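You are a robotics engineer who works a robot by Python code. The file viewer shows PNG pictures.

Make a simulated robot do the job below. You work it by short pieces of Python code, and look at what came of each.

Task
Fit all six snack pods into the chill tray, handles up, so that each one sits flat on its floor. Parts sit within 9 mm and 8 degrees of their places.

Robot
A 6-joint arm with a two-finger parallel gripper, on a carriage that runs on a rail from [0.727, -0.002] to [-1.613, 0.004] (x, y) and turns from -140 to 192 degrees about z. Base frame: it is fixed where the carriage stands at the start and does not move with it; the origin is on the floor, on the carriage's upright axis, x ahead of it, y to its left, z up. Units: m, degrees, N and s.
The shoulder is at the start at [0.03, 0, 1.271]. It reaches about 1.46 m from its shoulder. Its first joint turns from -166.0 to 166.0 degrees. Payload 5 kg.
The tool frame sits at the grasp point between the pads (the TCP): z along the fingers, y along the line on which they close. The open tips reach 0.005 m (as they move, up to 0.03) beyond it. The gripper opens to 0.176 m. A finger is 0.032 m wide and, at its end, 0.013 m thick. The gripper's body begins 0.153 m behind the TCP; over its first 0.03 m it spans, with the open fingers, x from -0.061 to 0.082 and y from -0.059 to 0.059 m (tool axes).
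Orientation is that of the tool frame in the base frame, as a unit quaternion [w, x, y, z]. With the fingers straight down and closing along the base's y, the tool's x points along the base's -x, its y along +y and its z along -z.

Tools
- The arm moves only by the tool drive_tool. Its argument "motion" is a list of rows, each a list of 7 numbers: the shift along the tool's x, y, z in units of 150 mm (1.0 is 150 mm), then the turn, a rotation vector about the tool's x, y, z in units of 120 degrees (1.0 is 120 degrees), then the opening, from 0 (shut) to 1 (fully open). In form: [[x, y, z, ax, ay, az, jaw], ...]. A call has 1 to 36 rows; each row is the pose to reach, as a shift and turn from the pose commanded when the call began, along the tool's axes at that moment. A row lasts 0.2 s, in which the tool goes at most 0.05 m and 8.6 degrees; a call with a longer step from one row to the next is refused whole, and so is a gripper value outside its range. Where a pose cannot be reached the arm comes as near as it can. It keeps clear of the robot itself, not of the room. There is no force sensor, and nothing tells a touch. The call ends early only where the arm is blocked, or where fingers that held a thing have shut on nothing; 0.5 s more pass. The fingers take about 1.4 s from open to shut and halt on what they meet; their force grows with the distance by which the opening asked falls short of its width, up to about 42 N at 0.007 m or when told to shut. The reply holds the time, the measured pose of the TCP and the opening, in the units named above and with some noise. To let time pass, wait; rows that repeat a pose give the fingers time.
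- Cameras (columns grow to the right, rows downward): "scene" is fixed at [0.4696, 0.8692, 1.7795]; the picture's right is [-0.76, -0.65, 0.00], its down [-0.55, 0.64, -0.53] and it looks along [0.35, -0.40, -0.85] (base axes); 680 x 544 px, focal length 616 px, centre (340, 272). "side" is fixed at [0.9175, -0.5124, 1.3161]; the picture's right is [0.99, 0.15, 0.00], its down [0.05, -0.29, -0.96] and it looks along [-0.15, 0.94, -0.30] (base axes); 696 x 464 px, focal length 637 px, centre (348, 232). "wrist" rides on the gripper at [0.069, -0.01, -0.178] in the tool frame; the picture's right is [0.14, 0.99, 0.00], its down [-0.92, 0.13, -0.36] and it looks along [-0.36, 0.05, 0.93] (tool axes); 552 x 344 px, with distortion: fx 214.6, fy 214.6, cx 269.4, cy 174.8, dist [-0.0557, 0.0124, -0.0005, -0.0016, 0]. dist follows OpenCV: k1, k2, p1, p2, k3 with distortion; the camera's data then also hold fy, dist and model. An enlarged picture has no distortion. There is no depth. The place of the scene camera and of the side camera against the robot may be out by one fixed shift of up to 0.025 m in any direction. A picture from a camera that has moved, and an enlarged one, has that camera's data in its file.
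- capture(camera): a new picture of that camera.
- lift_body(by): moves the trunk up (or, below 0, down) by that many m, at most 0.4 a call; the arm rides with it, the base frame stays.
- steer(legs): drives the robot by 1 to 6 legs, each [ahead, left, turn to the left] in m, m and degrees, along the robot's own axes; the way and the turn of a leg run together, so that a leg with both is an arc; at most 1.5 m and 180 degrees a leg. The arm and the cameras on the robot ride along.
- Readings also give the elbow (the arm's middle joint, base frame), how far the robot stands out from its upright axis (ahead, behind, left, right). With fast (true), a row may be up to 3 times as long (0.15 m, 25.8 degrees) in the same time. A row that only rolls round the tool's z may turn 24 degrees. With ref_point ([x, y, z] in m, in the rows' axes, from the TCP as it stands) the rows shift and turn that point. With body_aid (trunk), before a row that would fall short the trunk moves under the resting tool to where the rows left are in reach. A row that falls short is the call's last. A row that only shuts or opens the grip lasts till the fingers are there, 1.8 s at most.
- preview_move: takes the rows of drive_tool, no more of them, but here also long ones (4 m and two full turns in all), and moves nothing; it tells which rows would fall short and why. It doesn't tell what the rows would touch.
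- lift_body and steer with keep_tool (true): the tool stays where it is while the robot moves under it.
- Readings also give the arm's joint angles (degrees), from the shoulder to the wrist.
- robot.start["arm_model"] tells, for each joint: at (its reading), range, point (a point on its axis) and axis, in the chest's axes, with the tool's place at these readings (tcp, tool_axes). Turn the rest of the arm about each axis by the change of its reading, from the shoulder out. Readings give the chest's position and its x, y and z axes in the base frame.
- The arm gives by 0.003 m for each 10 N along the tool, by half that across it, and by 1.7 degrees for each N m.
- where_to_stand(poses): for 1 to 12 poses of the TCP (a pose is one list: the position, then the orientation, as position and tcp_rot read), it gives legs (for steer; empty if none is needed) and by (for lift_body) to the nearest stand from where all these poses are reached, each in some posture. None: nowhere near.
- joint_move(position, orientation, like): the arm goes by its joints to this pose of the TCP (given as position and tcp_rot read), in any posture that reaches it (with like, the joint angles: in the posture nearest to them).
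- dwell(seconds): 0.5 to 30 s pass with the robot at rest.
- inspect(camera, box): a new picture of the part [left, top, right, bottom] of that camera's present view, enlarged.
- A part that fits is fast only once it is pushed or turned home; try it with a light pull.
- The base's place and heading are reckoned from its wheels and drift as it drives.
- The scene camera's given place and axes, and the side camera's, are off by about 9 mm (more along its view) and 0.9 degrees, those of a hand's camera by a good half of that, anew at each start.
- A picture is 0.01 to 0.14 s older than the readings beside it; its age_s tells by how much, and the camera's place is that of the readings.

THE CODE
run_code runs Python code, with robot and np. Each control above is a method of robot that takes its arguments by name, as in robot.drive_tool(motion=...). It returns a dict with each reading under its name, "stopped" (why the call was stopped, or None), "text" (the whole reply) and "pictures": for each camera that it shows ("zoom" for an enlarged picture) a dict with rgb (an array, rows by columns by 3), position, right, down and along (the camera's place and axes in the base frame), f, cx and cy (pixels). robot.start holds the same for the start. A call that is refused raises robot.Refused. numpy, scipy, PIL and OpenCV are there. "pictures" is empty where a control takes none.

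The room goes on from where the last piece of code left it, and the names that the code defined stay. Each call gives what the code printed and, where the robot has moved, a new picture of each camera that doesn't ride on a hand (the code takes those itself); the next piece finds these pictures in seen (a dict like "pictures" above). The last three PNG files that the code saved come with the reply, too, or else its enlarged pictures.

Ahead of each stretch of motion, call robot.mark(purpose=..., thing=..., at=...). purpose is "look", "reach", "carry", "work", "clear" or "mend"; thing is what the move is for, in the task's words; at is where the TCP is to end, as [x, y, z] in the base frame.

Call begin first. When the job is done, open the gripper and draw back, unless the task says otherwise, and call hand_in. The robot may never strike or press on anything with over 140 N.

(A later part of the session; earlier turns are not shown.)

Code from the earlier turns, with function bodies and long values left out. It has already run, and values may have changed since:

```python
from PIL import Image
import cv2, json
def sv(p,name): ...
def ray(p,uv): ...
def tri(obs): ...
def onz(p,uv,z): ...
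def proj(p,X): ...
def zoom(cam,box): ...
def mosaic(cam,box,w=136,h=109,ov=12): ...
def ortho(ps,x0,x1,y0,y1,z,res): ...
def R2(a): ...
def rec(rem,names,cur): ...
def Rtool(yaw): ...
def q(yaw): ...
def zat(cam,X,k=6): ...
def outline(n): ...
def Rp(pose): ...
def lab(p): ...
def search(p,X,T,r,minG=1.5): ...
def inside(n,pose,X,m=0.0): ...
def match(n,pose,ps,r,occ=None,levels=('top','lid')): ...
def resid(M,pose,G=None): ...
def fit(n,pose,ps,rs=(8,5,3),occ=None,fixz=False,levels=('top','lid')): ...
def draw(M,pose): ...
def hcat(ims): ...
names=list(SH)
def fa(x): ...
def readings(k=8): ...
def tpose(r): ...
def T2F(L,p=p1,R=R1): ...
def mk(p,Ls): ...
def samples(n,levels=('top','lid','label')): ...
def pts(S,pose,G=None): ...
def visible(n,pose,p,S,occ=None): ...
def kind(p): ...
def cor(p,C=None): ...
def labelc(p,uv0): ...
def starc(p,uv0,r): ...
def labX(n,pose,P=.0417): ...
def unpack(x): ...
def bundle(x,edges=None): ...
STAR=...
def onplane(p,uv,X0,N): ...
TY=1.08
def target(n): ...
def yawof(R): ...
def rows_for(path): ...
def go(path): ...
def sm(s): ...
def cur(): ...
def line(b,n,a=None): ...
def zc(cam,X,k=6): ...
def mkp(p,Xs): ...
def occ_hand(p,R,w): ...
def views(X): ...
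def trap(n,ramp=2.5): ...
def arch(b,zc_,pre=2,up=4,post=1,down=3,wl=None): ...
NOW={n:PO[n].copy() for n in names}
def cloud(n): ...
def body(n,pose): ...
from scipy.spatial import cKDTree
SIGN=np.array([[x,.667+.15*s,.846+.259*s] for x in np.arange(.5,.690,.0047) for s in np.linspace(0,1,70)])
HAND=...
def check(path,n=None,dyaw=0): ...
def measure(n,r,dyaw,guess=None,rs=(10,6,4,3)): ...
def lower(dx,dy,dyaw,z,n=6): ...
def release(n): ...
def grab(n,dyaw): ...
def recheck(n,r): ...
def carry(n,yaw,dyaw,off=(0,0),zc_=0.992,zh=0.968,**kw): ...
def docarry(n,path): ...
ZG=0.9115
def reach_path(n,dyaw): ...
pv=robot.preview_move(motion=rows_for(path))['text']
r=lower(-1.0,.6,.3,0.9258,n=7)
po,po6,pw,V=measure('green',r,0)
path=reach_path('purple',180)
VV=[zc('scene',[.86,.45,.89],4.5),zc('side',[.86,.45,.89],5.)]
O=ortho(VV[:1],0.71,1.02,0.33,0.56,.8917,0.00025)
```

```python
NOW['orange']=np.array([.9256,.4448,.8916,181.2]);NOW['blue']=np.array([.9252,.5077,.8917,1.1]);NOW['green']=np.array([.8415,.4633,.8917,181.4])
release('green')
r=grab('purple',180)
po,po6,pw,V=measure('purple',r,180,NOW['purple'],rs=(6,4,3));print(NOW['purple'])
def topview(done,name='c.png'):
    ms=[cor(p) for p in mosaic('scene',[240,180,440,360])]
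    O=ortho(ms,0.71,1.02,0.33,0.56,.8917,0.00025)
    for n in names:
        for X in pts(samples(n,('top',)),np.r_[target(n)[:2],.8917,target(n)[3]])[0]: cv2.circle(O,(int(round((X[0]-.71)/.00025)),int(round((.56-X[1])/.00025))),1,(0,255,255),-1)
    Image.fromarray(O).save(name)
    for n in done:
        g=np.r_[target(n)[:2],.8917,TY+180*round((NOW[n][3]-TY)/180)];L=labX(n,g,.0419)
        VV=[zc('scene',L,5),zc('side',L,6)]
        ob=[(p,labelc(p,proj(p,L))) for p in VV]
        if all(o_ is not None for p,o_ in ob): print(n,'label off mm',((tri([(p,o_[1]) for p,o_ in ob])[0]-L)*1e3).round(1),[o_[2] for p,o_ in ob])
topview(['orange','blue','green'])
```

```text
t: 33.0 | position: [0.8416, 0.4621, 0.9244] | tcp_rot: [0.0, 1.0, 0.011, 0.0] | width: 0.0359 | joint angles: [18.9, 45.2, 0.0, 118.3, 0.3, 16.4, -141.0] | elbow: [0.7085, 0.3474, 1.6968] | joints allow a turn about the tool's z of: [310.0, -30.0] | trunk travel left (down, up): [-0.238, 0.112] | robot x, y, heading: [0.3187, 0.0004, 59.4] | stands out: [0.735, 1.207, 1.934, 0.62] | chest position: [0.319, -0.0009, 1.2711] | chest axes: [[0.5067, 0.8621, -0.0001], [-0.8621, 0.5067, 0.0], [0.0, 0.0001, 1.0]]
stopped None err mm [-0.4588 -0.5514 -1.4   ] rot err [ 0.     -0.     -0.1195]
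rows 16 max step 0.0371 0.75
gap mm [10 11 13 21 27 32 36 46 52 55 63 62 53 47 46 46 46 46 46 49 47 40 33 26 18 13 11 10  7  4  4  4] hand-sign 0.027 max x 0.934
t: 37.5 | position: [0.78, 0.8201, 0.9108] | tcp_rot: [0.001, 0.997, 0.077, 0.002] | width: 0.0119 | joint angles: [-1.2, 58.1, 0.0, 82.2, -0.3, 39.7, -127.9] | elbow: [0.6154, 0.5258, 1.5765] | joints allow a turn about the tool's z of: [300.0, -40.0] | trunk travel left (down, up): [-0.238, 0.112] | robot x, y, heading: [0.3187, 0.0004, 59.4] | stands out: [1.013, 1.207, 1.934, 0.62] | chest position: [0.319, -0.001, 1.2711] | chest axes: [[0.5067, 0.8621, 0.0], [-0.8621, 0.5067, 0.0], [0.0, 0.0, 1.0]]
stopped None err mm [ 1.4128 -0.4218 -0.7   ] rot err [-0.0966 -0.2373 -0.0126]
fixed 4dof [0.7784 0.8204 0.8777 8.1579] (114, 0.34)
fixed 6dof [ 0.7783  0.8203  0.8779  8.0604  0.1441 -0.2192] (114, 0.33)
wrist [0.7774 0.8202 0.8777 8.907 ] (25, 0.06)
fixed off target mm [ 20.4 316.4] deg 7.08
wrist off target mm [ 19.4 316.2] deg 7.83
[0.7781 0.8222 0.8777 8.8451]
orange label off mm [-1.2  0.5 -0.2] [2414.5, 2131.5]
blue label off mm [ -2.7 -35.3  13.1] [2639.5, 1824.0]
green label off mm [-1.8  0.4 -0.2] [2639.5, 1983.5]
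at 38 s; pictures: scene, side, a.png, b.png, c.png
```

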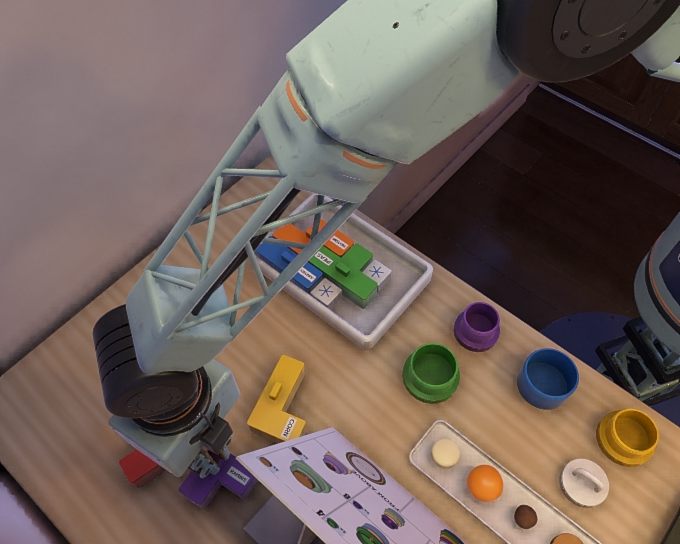

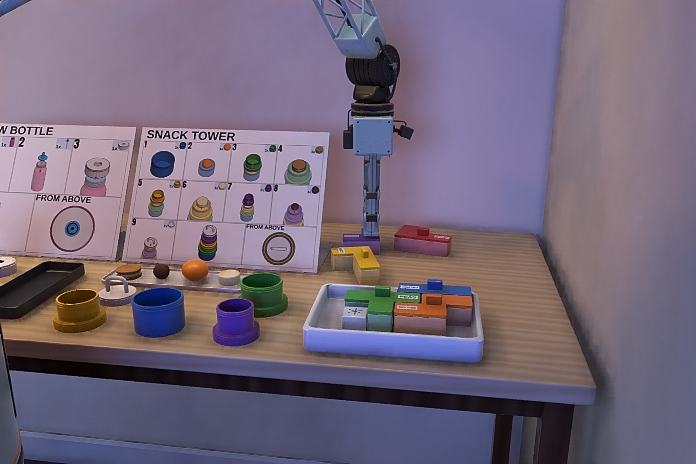

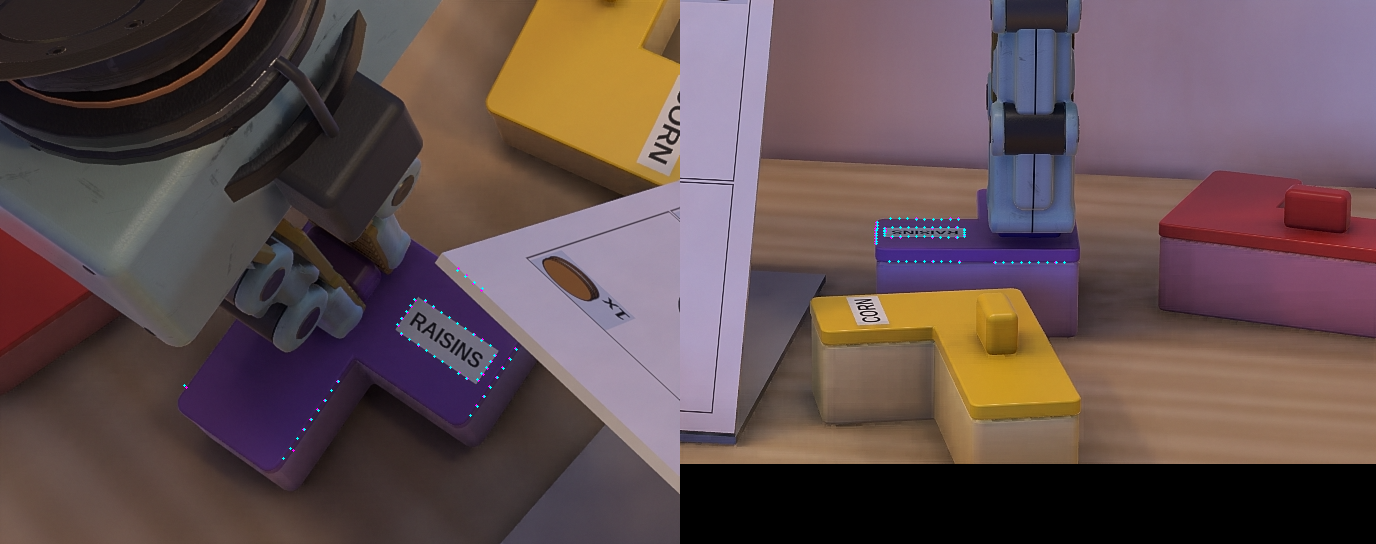

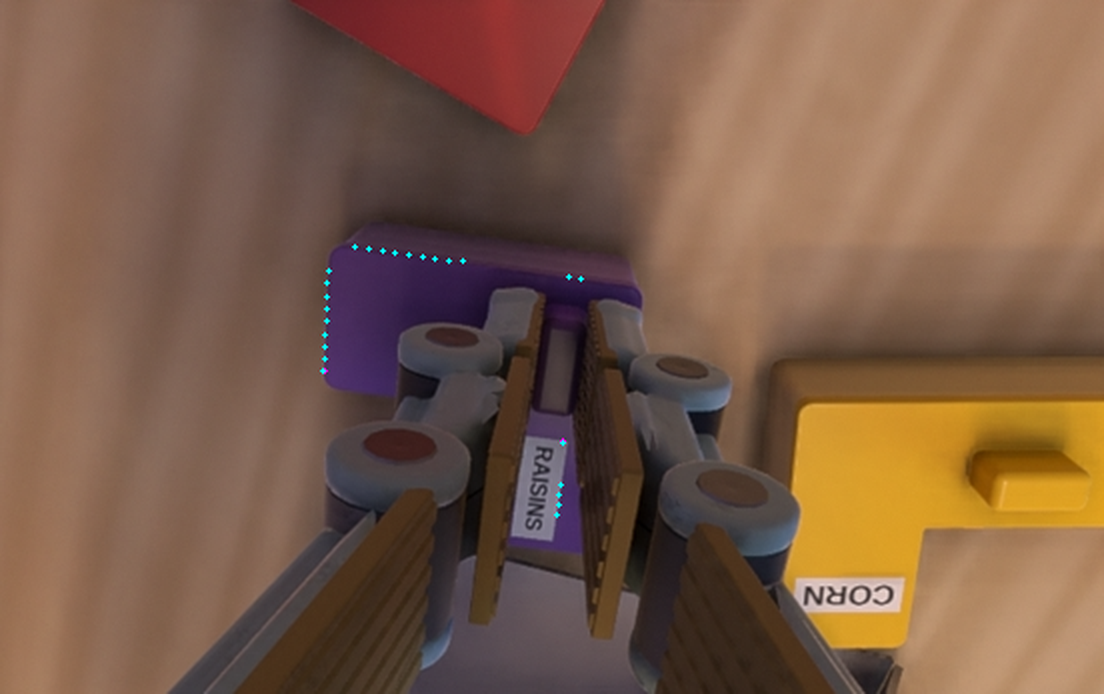

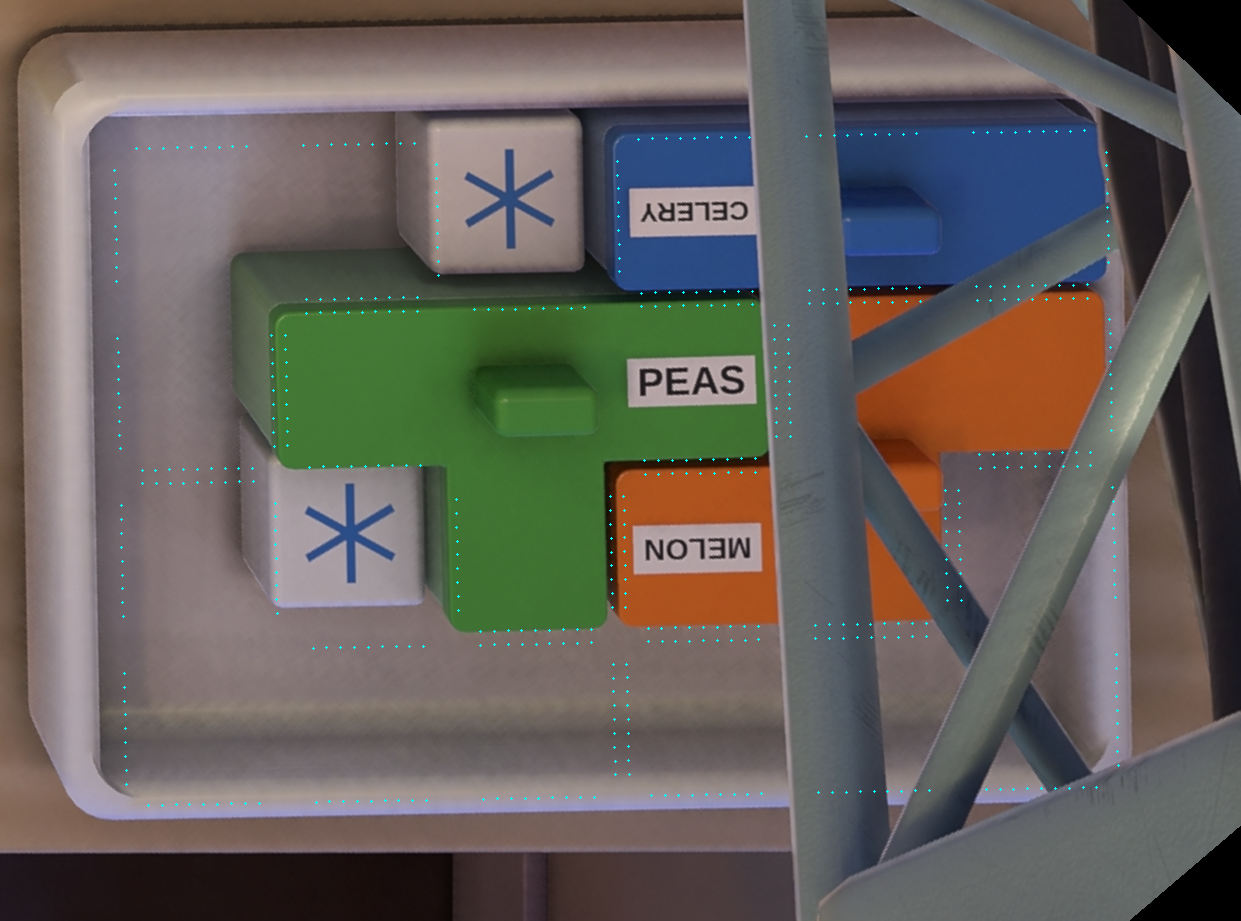

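```python
NOW['green']=np.array([.8409,.4637,.8917,181.4])
BIAS=np.array([.0002,-.0012])
path=carry('purple',TY+.2,180,off=(-.8,.3),zc_=0.990,zh=0.969,pre=2,up=4,down=4)
pv=robot.preview_move(motion=rows_for(path))['text'];print(pv)
```

```text
rows 28 max step 0.0273 8.18
gap mm [33 33 33 33 36 44 48 52 49 46 43 41 41 41 39 34 30 27 26 25 25 25 25 25 25 25 25 25 25 25 25 25 25 25 25 25 26 28 33 39 39 39 35 31 28 27 27 27 26
 24 20 17 13 10  8  7] hand-sign 0.027 max x 0.873
every row is in reach
at 38 s; pictures: scene, side
```

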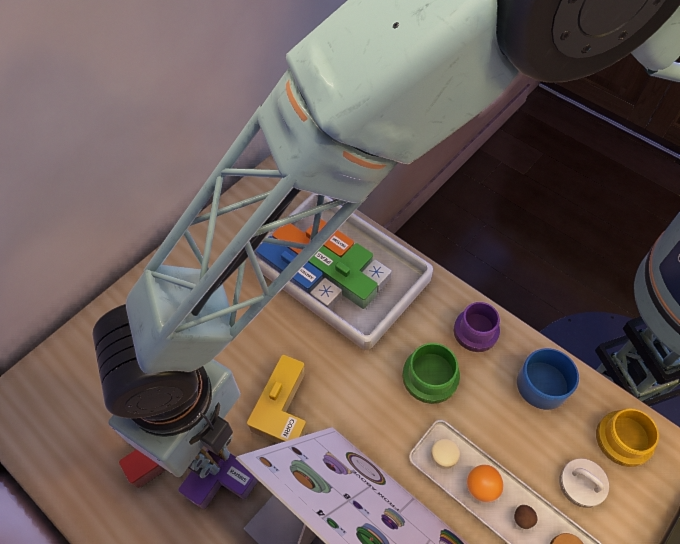

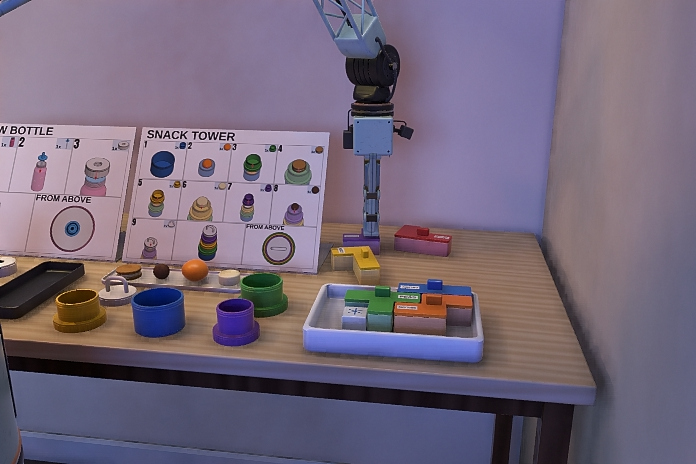

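```python
r=docarry('purple',path)
po,po6,pw,V=measure('purple',r,180)
```

```text
t: 43.4 | position: [0.757, 0.5038, 0.9686] | tcp_rot: [0.0, -0.012, 1.0, 0.0] | width: 0.0119 | joint angles: [11.1, 40.4, 0.0, 122.2, 0.1, 17.5, 47.0] | elbow: [0.6357, 0.3674, 1.7362] | joints allow a turn about the tool's z of: [120.0, -220.0] | trunk travel left (down, up): [-0.238, 0.112] | robot x, y, heading: [0.3187, 0.0004, 59.4] | stands out: [0.728, 1.207, 1.934, 0.62] | chest position: [0.3189, -0.001, 1.2711] | chest axes: [[0.5067, 0.8621, 0.0], [-0.8621, 0.5067, 0.0], [0.0, 0.0, 1.0]]
stopped None err mm [-0.484   0.7355 -0.4   ] rot err [-0.     0.     0.095]
fixed 4dof [  0.7575   0.5048   0.9356 181.4142] (116, 0.26)
fixed 6dof [  0.7575   0.5049   0.9355 181.3597  -0.0849  -0.2134] (116, 0.25)
wrist [  0.7578   0.5024   0.9356 181.468 ] (28, 0.05)
fixed off target mm [-0.6  0.9] deg 0.33
wrist off target mm [-0.3 -1.6] deg 0.39
at 43 s; pictures: scene, side, a.png, b.png
```

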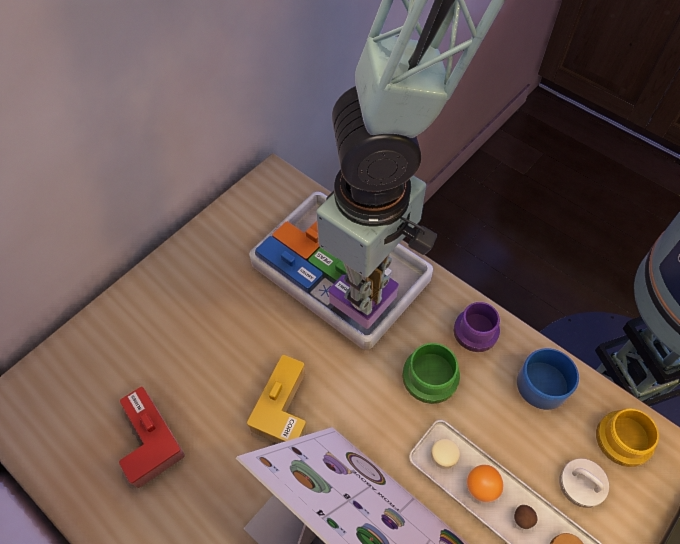

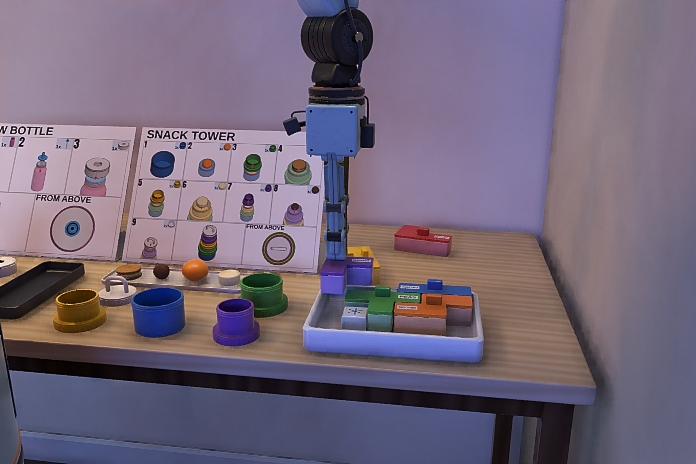

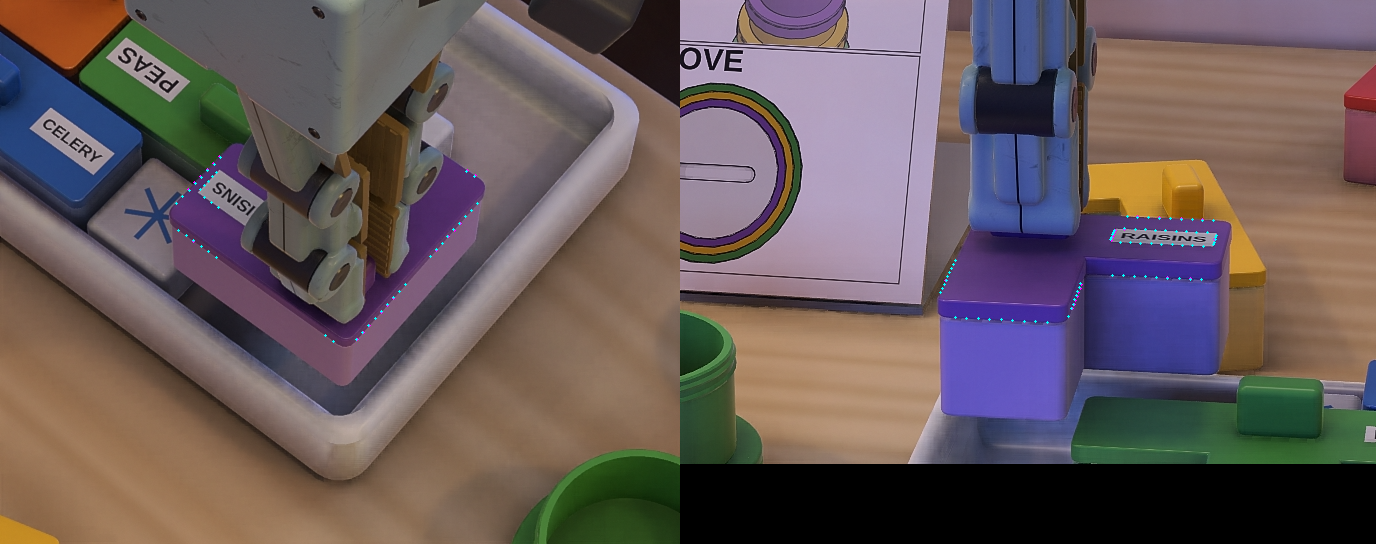

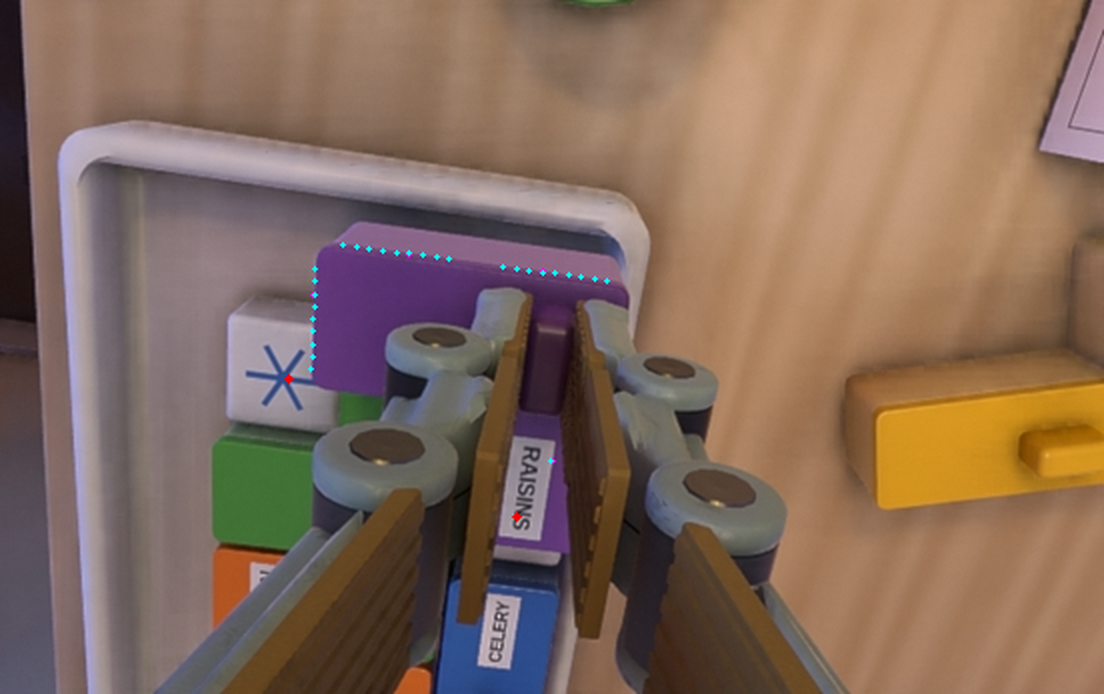

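```python
r=lower(0,-.8,-.3,0.9246,n=7)
po,po6,pw,V=measure('purple',r,180,np.r_[target('purple')[:2],.8917,181.1],rs=(6,4,3));NOW['purple']=po.copy()
```

```text
t: 45.0 | position: [0.7579, 0.5014, 0.9254] | tcp_rot: [-0.001, -0.008, 1.0, 0.0] | width: 0.0119 | joint angles: [11.2, 44.3, 0.0, 122.3, 0.1, 13.5, 47.3] | elbow: [0.6554, 0.388, 1.7035] | joints allow a turn about the tool's z of: [120.0, -220.0] | trunk travel left (down, up): [-0.238, 0.112] | robot x, y, heading: [0.3187, 0.0004, 59.4] | stands out: [0.727, 1.207, 1.934, 0.62] | chest position: [0.3189, -0.0011, 1.2711] | chest axes: [[0.5067, 0.8621, 0.0002], [-0.8621, 0.5067, 0.0], [-0.0001, -0.0001, 1.0]]
stopped None err mm [ 0.416  -0.8645  0.8   ] rot err [-0.001   0.1146 -0.0633]
fixed 4dof [  0.7578   0.5036   0.8918 181.0023] (96, 0.28)
fixed 6dof [  0.7578   0.5034   0.8918 181.1421  -0.1611  -0.0434] (94, 0.32)
wrist [  0.7568   0.5003   0.8918 181.448 ] (30, 0.32)
fixed off target mm [-0.3 -0.4] deg -0.08
wrist off target mm [-1.3 -3.7] deg 0.37
at 45 s; pictures: scene, side, a.png, b.png
```

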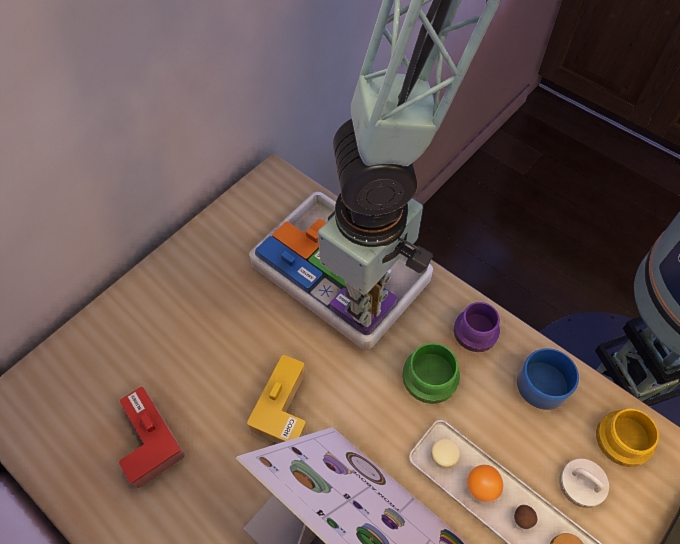

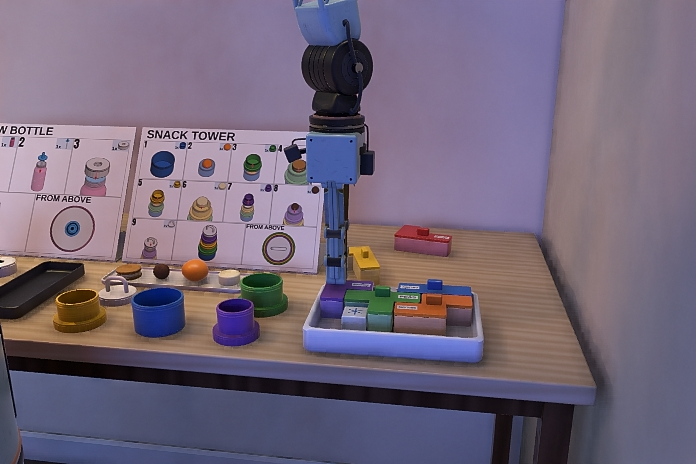

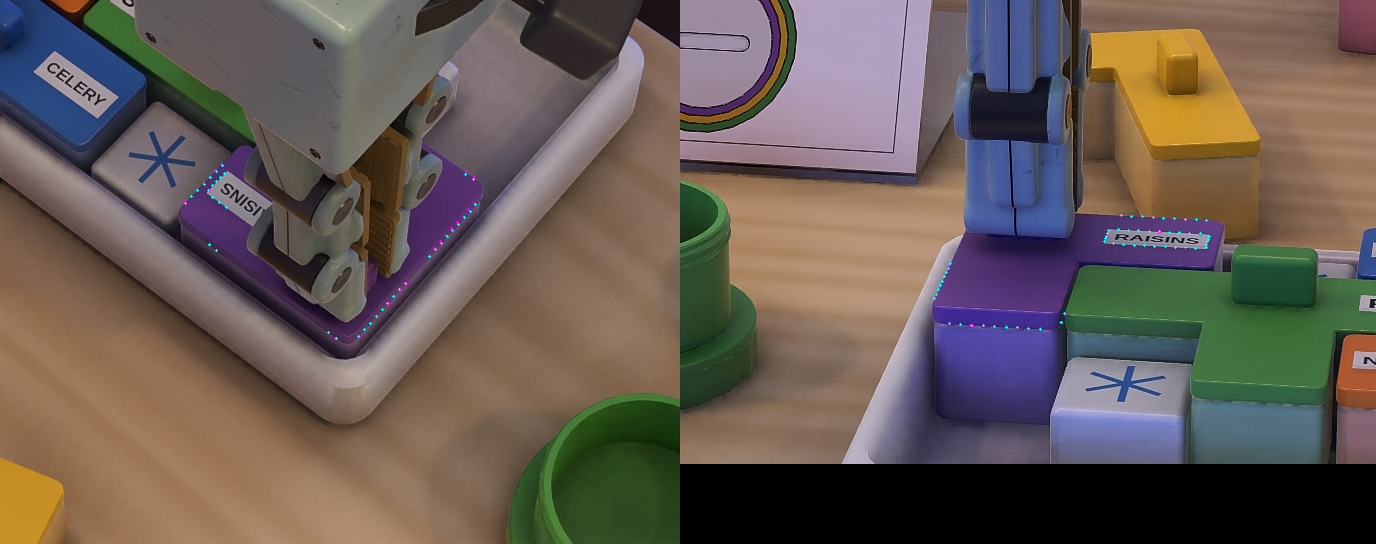

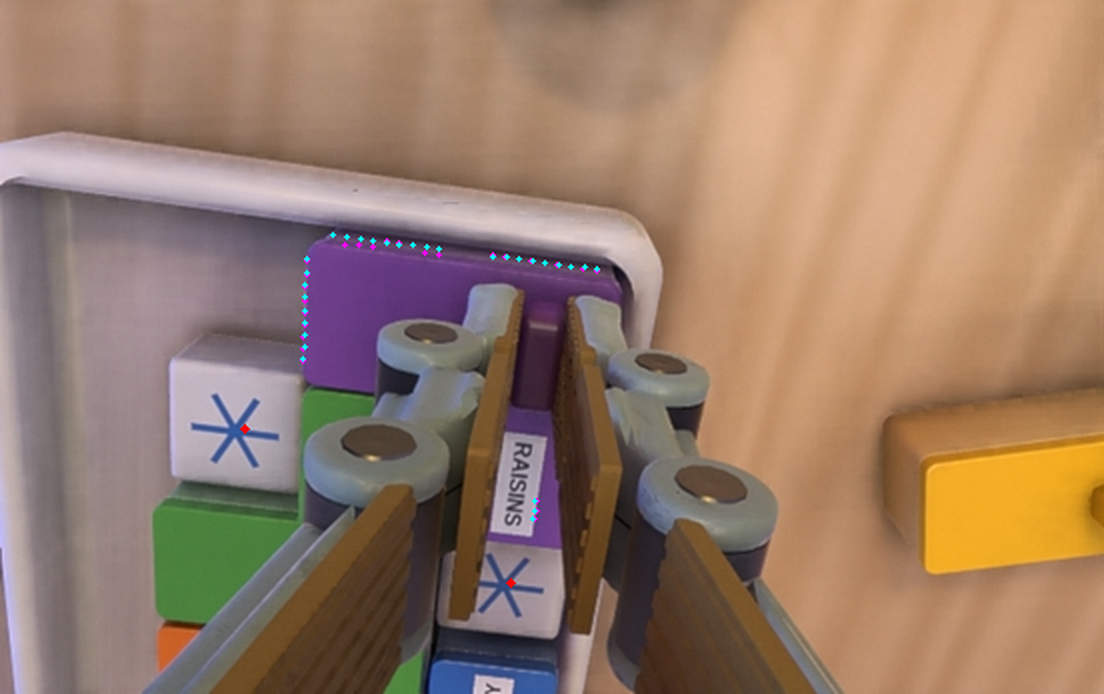

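```python
def reach_path(n,dyaw):
    o=NOW[n];b=np.array([o[0]+.0002,o[1]-.0008,ZG,o[3]+dyaw,.036])
    return arch(b,0.970,pre=1,up=3,post=2,down=5)+[np.r_[b[:4],0]]
def signgap(path): 
    TS=cKDTree(SIGN);return min(TS.query(Rtool(x[3]).apply(HAND)+x[:3])[0].min() for x in path)
assert signgap(reach_path('red',0))>.03
release('purple')
r=grab('red',0)
po,po6,pw,V=measure('red',r,0,NOW['red'],rs=(8,5,3));print(NOW['red'])
topview(['orange','blue','green','purple'])
```

```text
t: 45.8 | position: [0.7571, 0.5017, 0.9242] | tcp_rot: [-0.001, -0.008, 1.0, 0.001] | width: 0.0359 | joint angles: [11.3, 44.4, 0.0, 122.4, 0.6, 13.3, 46.8] | elbow: [0.6562, 0.3892, 1.7032] | joints allow a turn about the tool's z of: [120.0, -220.0] | trunk travel left (down, up): [-0.238, 0.112] | robot x, y, heading: [0.3187, 0.0004, 59.4] | stands out: [0.727, 1.207, 1.934, 0.62] | chest position: [0.319, -0.0009, 1.2711] | chest axes: [[0.5067, 0.8622, 0.0], [-0.8622, 0.5067, 0.0], [0.0, 0.0001, 1.0]]
stopped None err mm [-0.384  -0.5645 -0.4   ] rot err [ 0.1136  0.1156 -0.0633]
rows 16 max step 0.0379 1.41
gap mm [ 9 11 13 21 26 32 35 44 58 59 51 47 48 52 51 53 60 68 71 58 47 40 33 26 18 14 11 10  7  4  4  4] hand-sign 0.094 max x 0.961
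t: 49.9 | position: [0.8933, 0.8484, 0.91] | tcp_rot: [0.001, 0.112, 0.994, 0.0] | width: 0.012 | joint angles: [3.8, 64.5, 0.0, 65.5, 0.0, 50.0, 68.7] | elbow: [0.6729, 0.5267, 1.5094] | joints allow a turn about the tool's z of: [100.0, -240.0] | trunk travel left (down, up): [-0.238, 0.112] | robot x, y, heading: [0.3187, 0.0004, 59.4] | stands out: [1.091, 1.207, 1.934, 0.62] | chest position: [0.319, -0.001, 1.2711] | chest axes: [[0.5067, 0.8621, 0.0], [-0.8621, 0.5067, 0.0], [0.0, 0.0, 1.0]]
stopped None err mm [ 0.9207 -0.0854 -1.5   ] rot err [-0.0129 -0.1138  0.1128]
fixed 4dof [  0.8922   0.8504   0.8775 -12.7723] (131, 0.22)
fixed 6dof [  0.8922   0.8504   0.8775 -12.7945   0.3266  -0.1572] (131, 0.17)
wrist [  0.8949   0.847    0.8775 -12.2832] (31, 0.27)
fixed off target mm [ 89.9 471.3] deg -13.85
wrist off target mm [ 92.5 468. ] deg -13.36
[  0.8922   0.8493   0.8777 -12.9703]
orange label off mm [-1.2  0.5 -0.2] [2417.5, 2136.5]
blue label off mm [-0.5  0.9 -0.2] [2855.5, 1814.5]
green label off mm [-1.8  0.4 -0.2] [2649.0, 1994.5]
purple label off mm [-0.3 -0.5 -0.2] [3111.5, 1721.0]
at 50 s; pictures: scene, side, a.png, b.png, c.png
```

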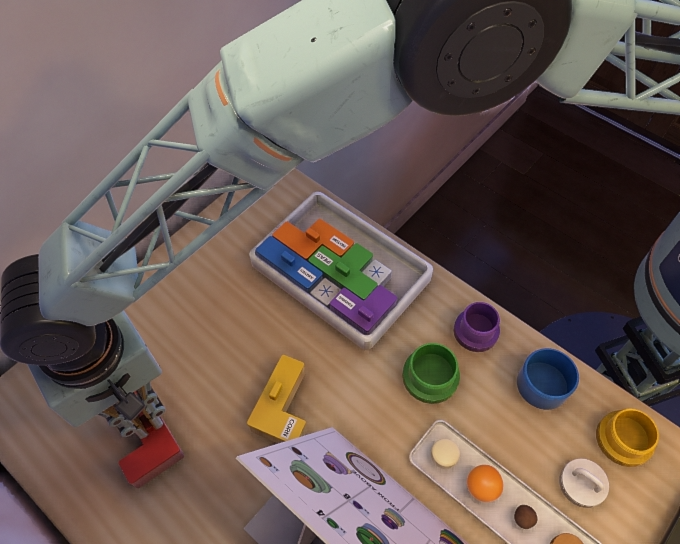

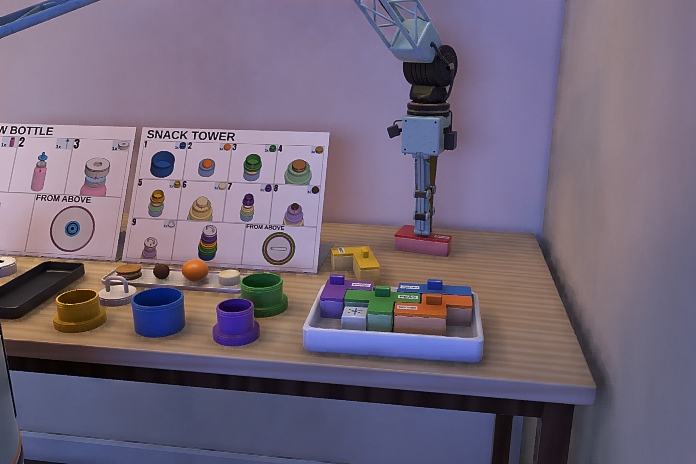

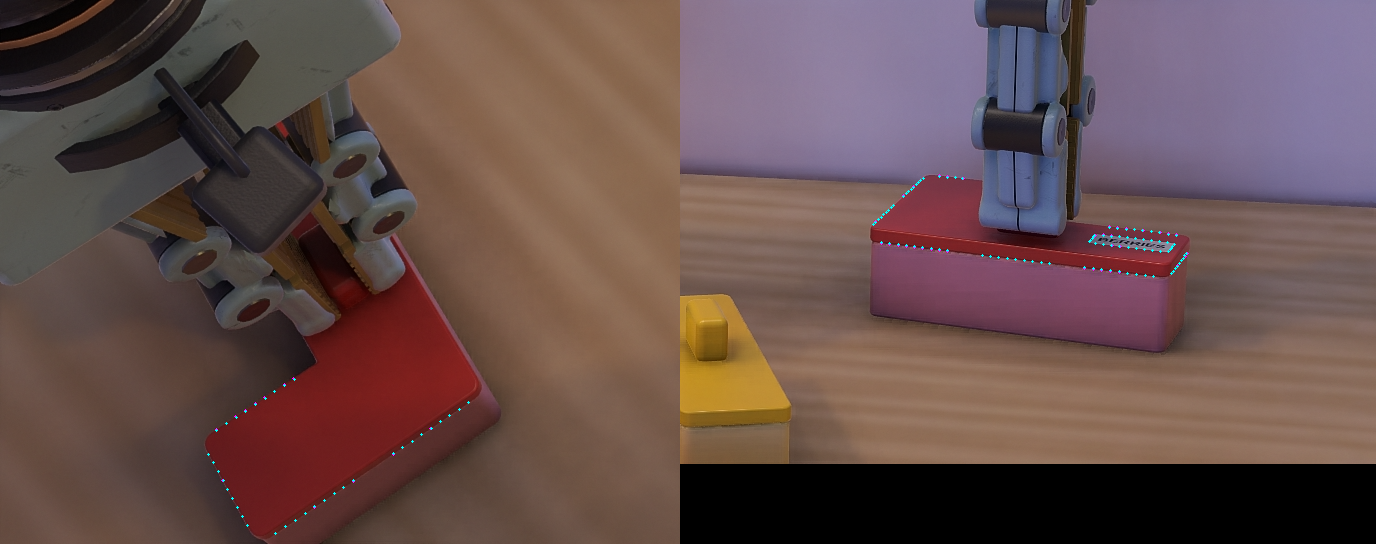

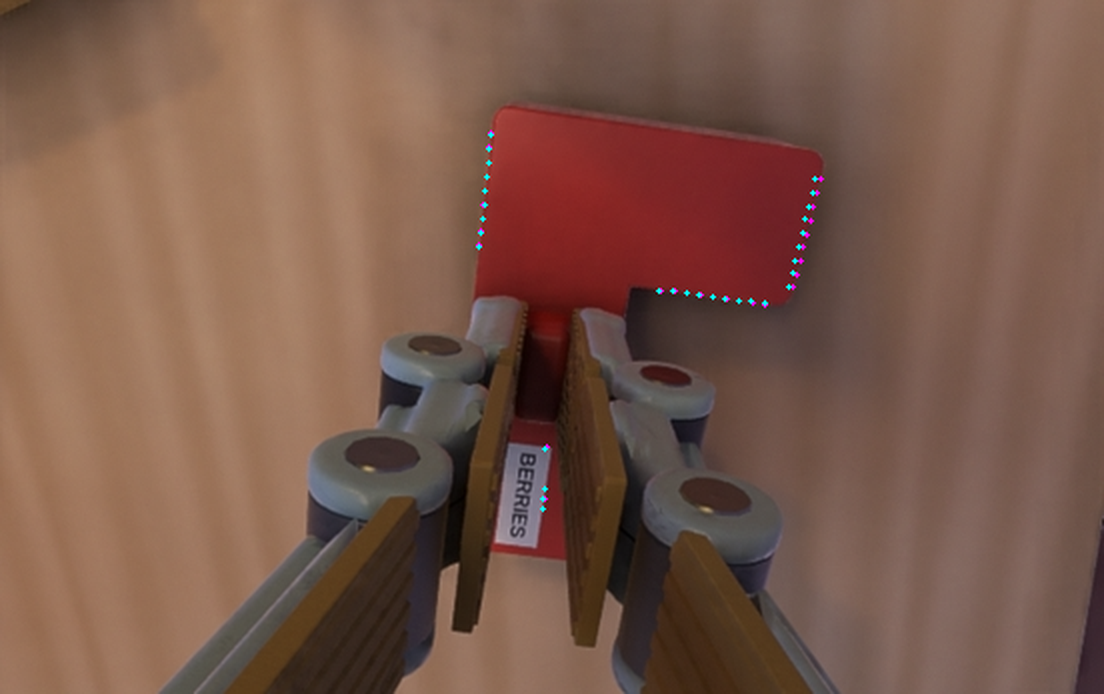

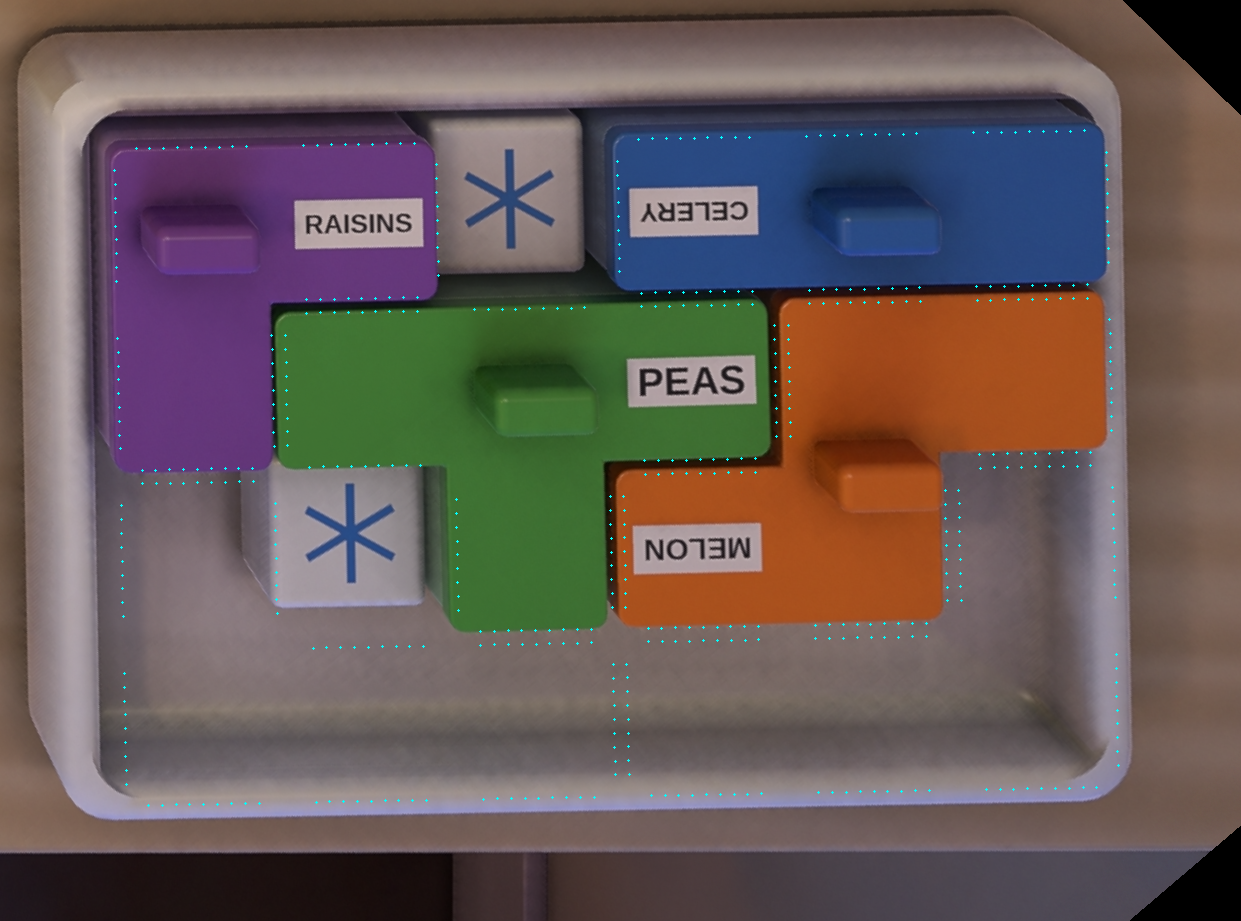

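```python
BIAS=np.array([.0003,-.0016])
path=carry('red',TY,0,off=(-.3,0),zc_=0.992,zh=0.969,pre=1,up=4,down=3)
pv=robot.preview_move(motion=rows_for(path))['text'];print(pv)
if pv.startswith('every row'):
    r=docarry('red',path)
    po,po6,pw,V=measure('red',r,0)
```

```text
rows 17 max step 0.0392 1.09
gap mm [101 101  96  91  80  73  62  56  51  46  35  30  28  28  28  27  27  31  39  29  20  13  13  13  13  13  14  27  26  23  18  13  10   7] hand-sign 0.108 max x 0.961
every row is in reach
t: 53.8 | position: [0.8013, 0.3768, 0.9699] | tcp_rot: [0.001, -0.01, 1.0, -0.002] | width: 0.012 | joint angles: [22.4, 38.5, 0.0, 128.8, -0.8, 12.9, 36.8] | elbow: [0.6804, 0.293, 1.7504] | joints allow a turn about the tool's z of: [130.0, -210.0] | trunk travel left (down, up): [-0.238, 0.112] | robot x, y, heading: [0.3187, 0.0004, 59.4] | stands out: [0.643, 1.207, 1.934, 0.62] | chest position: [0.3188, -0.0011, 1.2711] | chest axes: [[0.5067, 0.8621, 0.0001], [-0.8621, 0.5067, -0.0001], [-0.0001, -0.0001, 1.0]]
stopped None err mm [-1.0458 -0.6765  0.9   ] rot err [-0.2281 -0.1167  0.0659]
fixed 4dof [0.8012 0.3795 0.9369 1.2835] (171, 0.26)
fixed 6dof [ 0.8012  0.3795  0.937   1.3452 -0.0981  0.1346] (172, 0.27)
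wrist [0.7999 0.3775 0.9369 0.6947] (32, 0.38)
fixed off target mm [-1.1  0.4] deg 0.2
wrist off target mm [-2.4 -1.6] deg -0.39
at 54 s; pictures: scene, side, a.png, b.png
```

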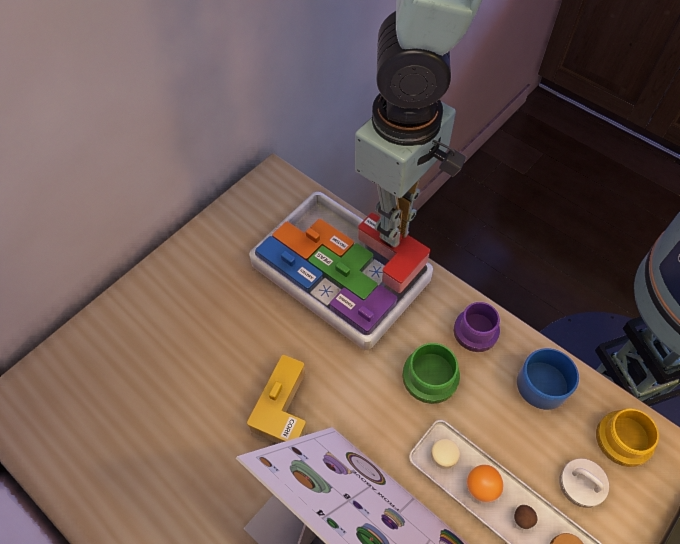

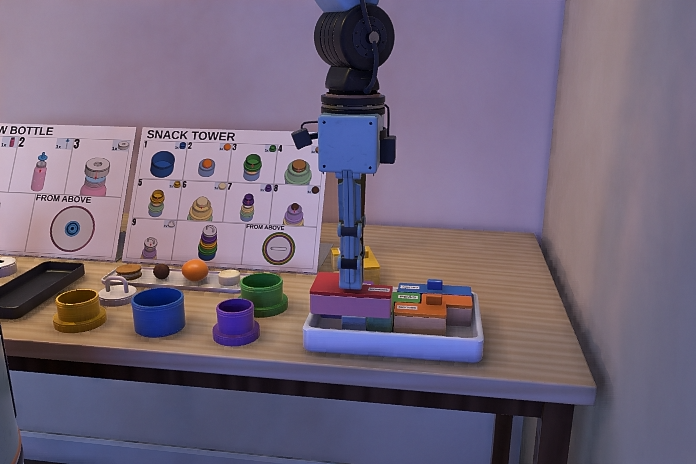

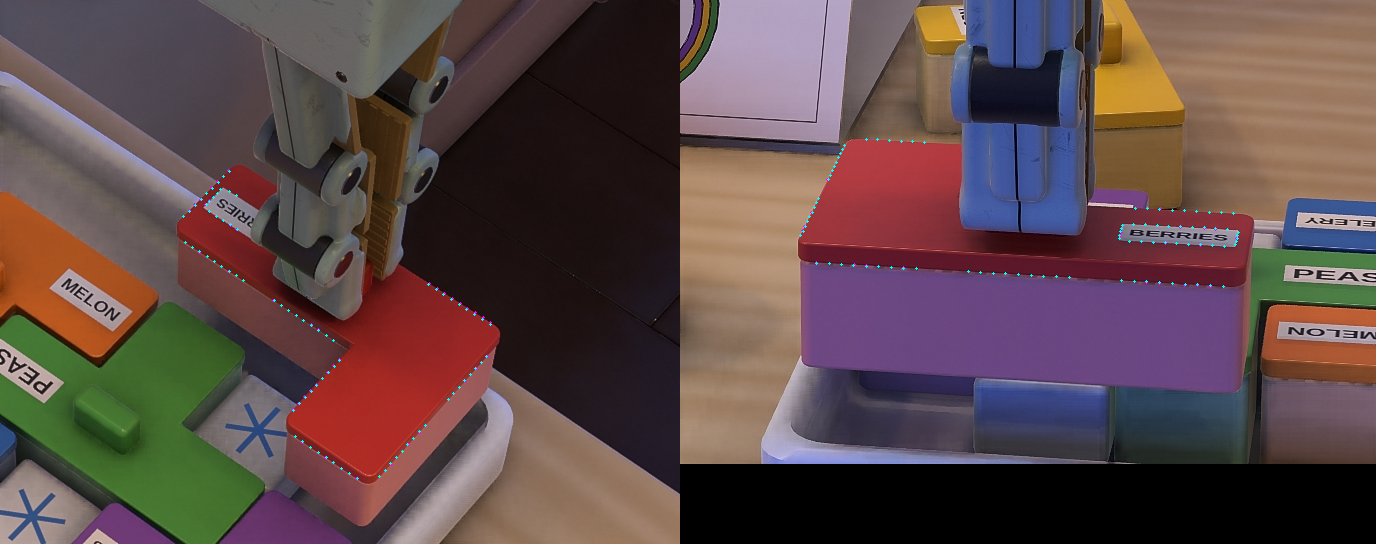

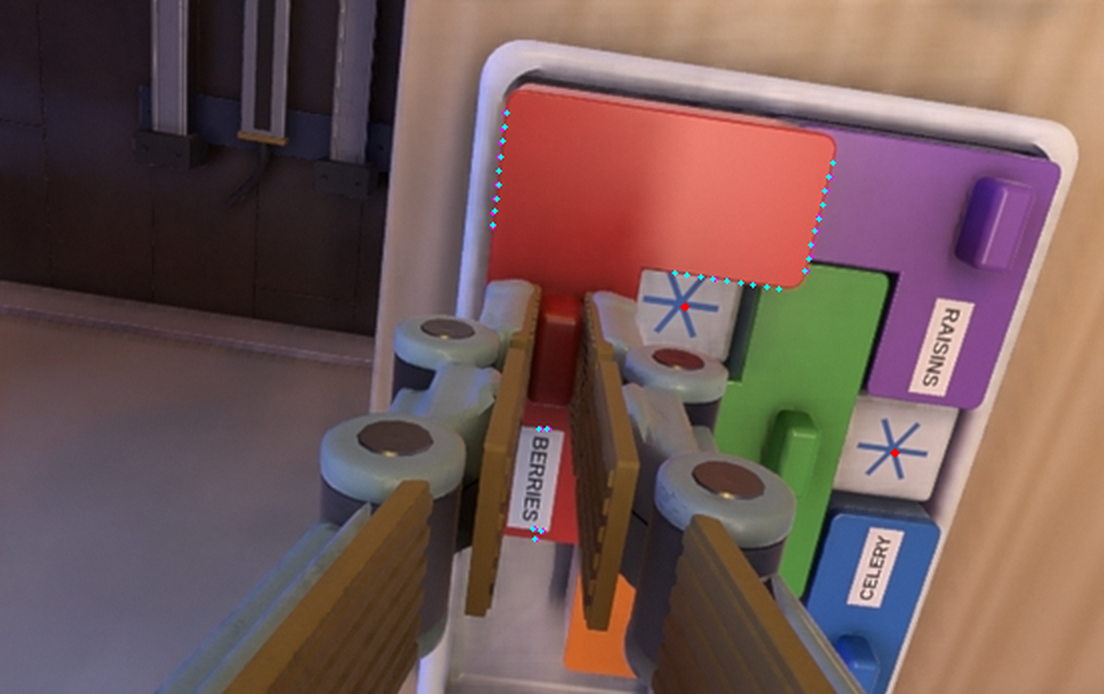

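```python
r=lower(.7,-.3,-.15,0.9236,n=7)
po,po6,pw,V=measure('red',r,0,np.r_[target('red')[:2],.8917,1.1],rs=(6,4,3));NOW['red']=po.copy()
path=reach_path('yellow',180);check(path)
```

```text
t: 55.3 | position: [0.803, 0.3768, 0.925] | tcp_rot: [-0.001, -0.008, 1.0, -0.002] | width: 0.012 | joint angles: [22.7, 42.9, 0.0, 128.9, -1.1, 8.3, 37.0] | elbow: [0.7138, 0.3083, 1.7161] | joints allow a turn about the tool's z of: [140.0, -210.0] | trunk travel left (down, up): [-0.238, 0.112] | robot x, y, heading: [0.3187, 0.0004, 59.4] | stands out: [0.642, 1.207, 1.934, 0.62] | chest position: [0.3189, -0.0013, 1.2711] | chest axes: [[0.5068, 0.8621, 0.0003], [-0.8621, 0.5068, 0.0], [-0.0001, -0.0002, 1.0]]
stopped None err mm [-0.0458 -0.3765  1.4   ] rot err [-0.2301  0.1127 -0.0133]
fixed 4dof [0.8029 0.3782 0.8918 1.1418] (170, 0.32)
fixed 6dof [0.803  0.3782 0.8918 1.2744 0.0471 0.1323] (170, 0.28)
wrist [0.8051 0.3764 0.8918 1.5206] (32, 0.2)
fixed off target mm [ 0.6 -0.9] deg 0.06
wrist off target mm [ 2.8 -2.6] deg 0.44
rows 19 max step 0.0249 8.25
gap mm [ 3 11 13 21 26 32 32 33 37 38 34 32 32 32 32 34 38 45 48 51 58 64 63 62 56 51 45 41 34 28 20 15 12 10  7  4  4  4] hand-sign 0.043 max x 0.869
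at 55 s; pictures: scene, side, a.png, b.png
```

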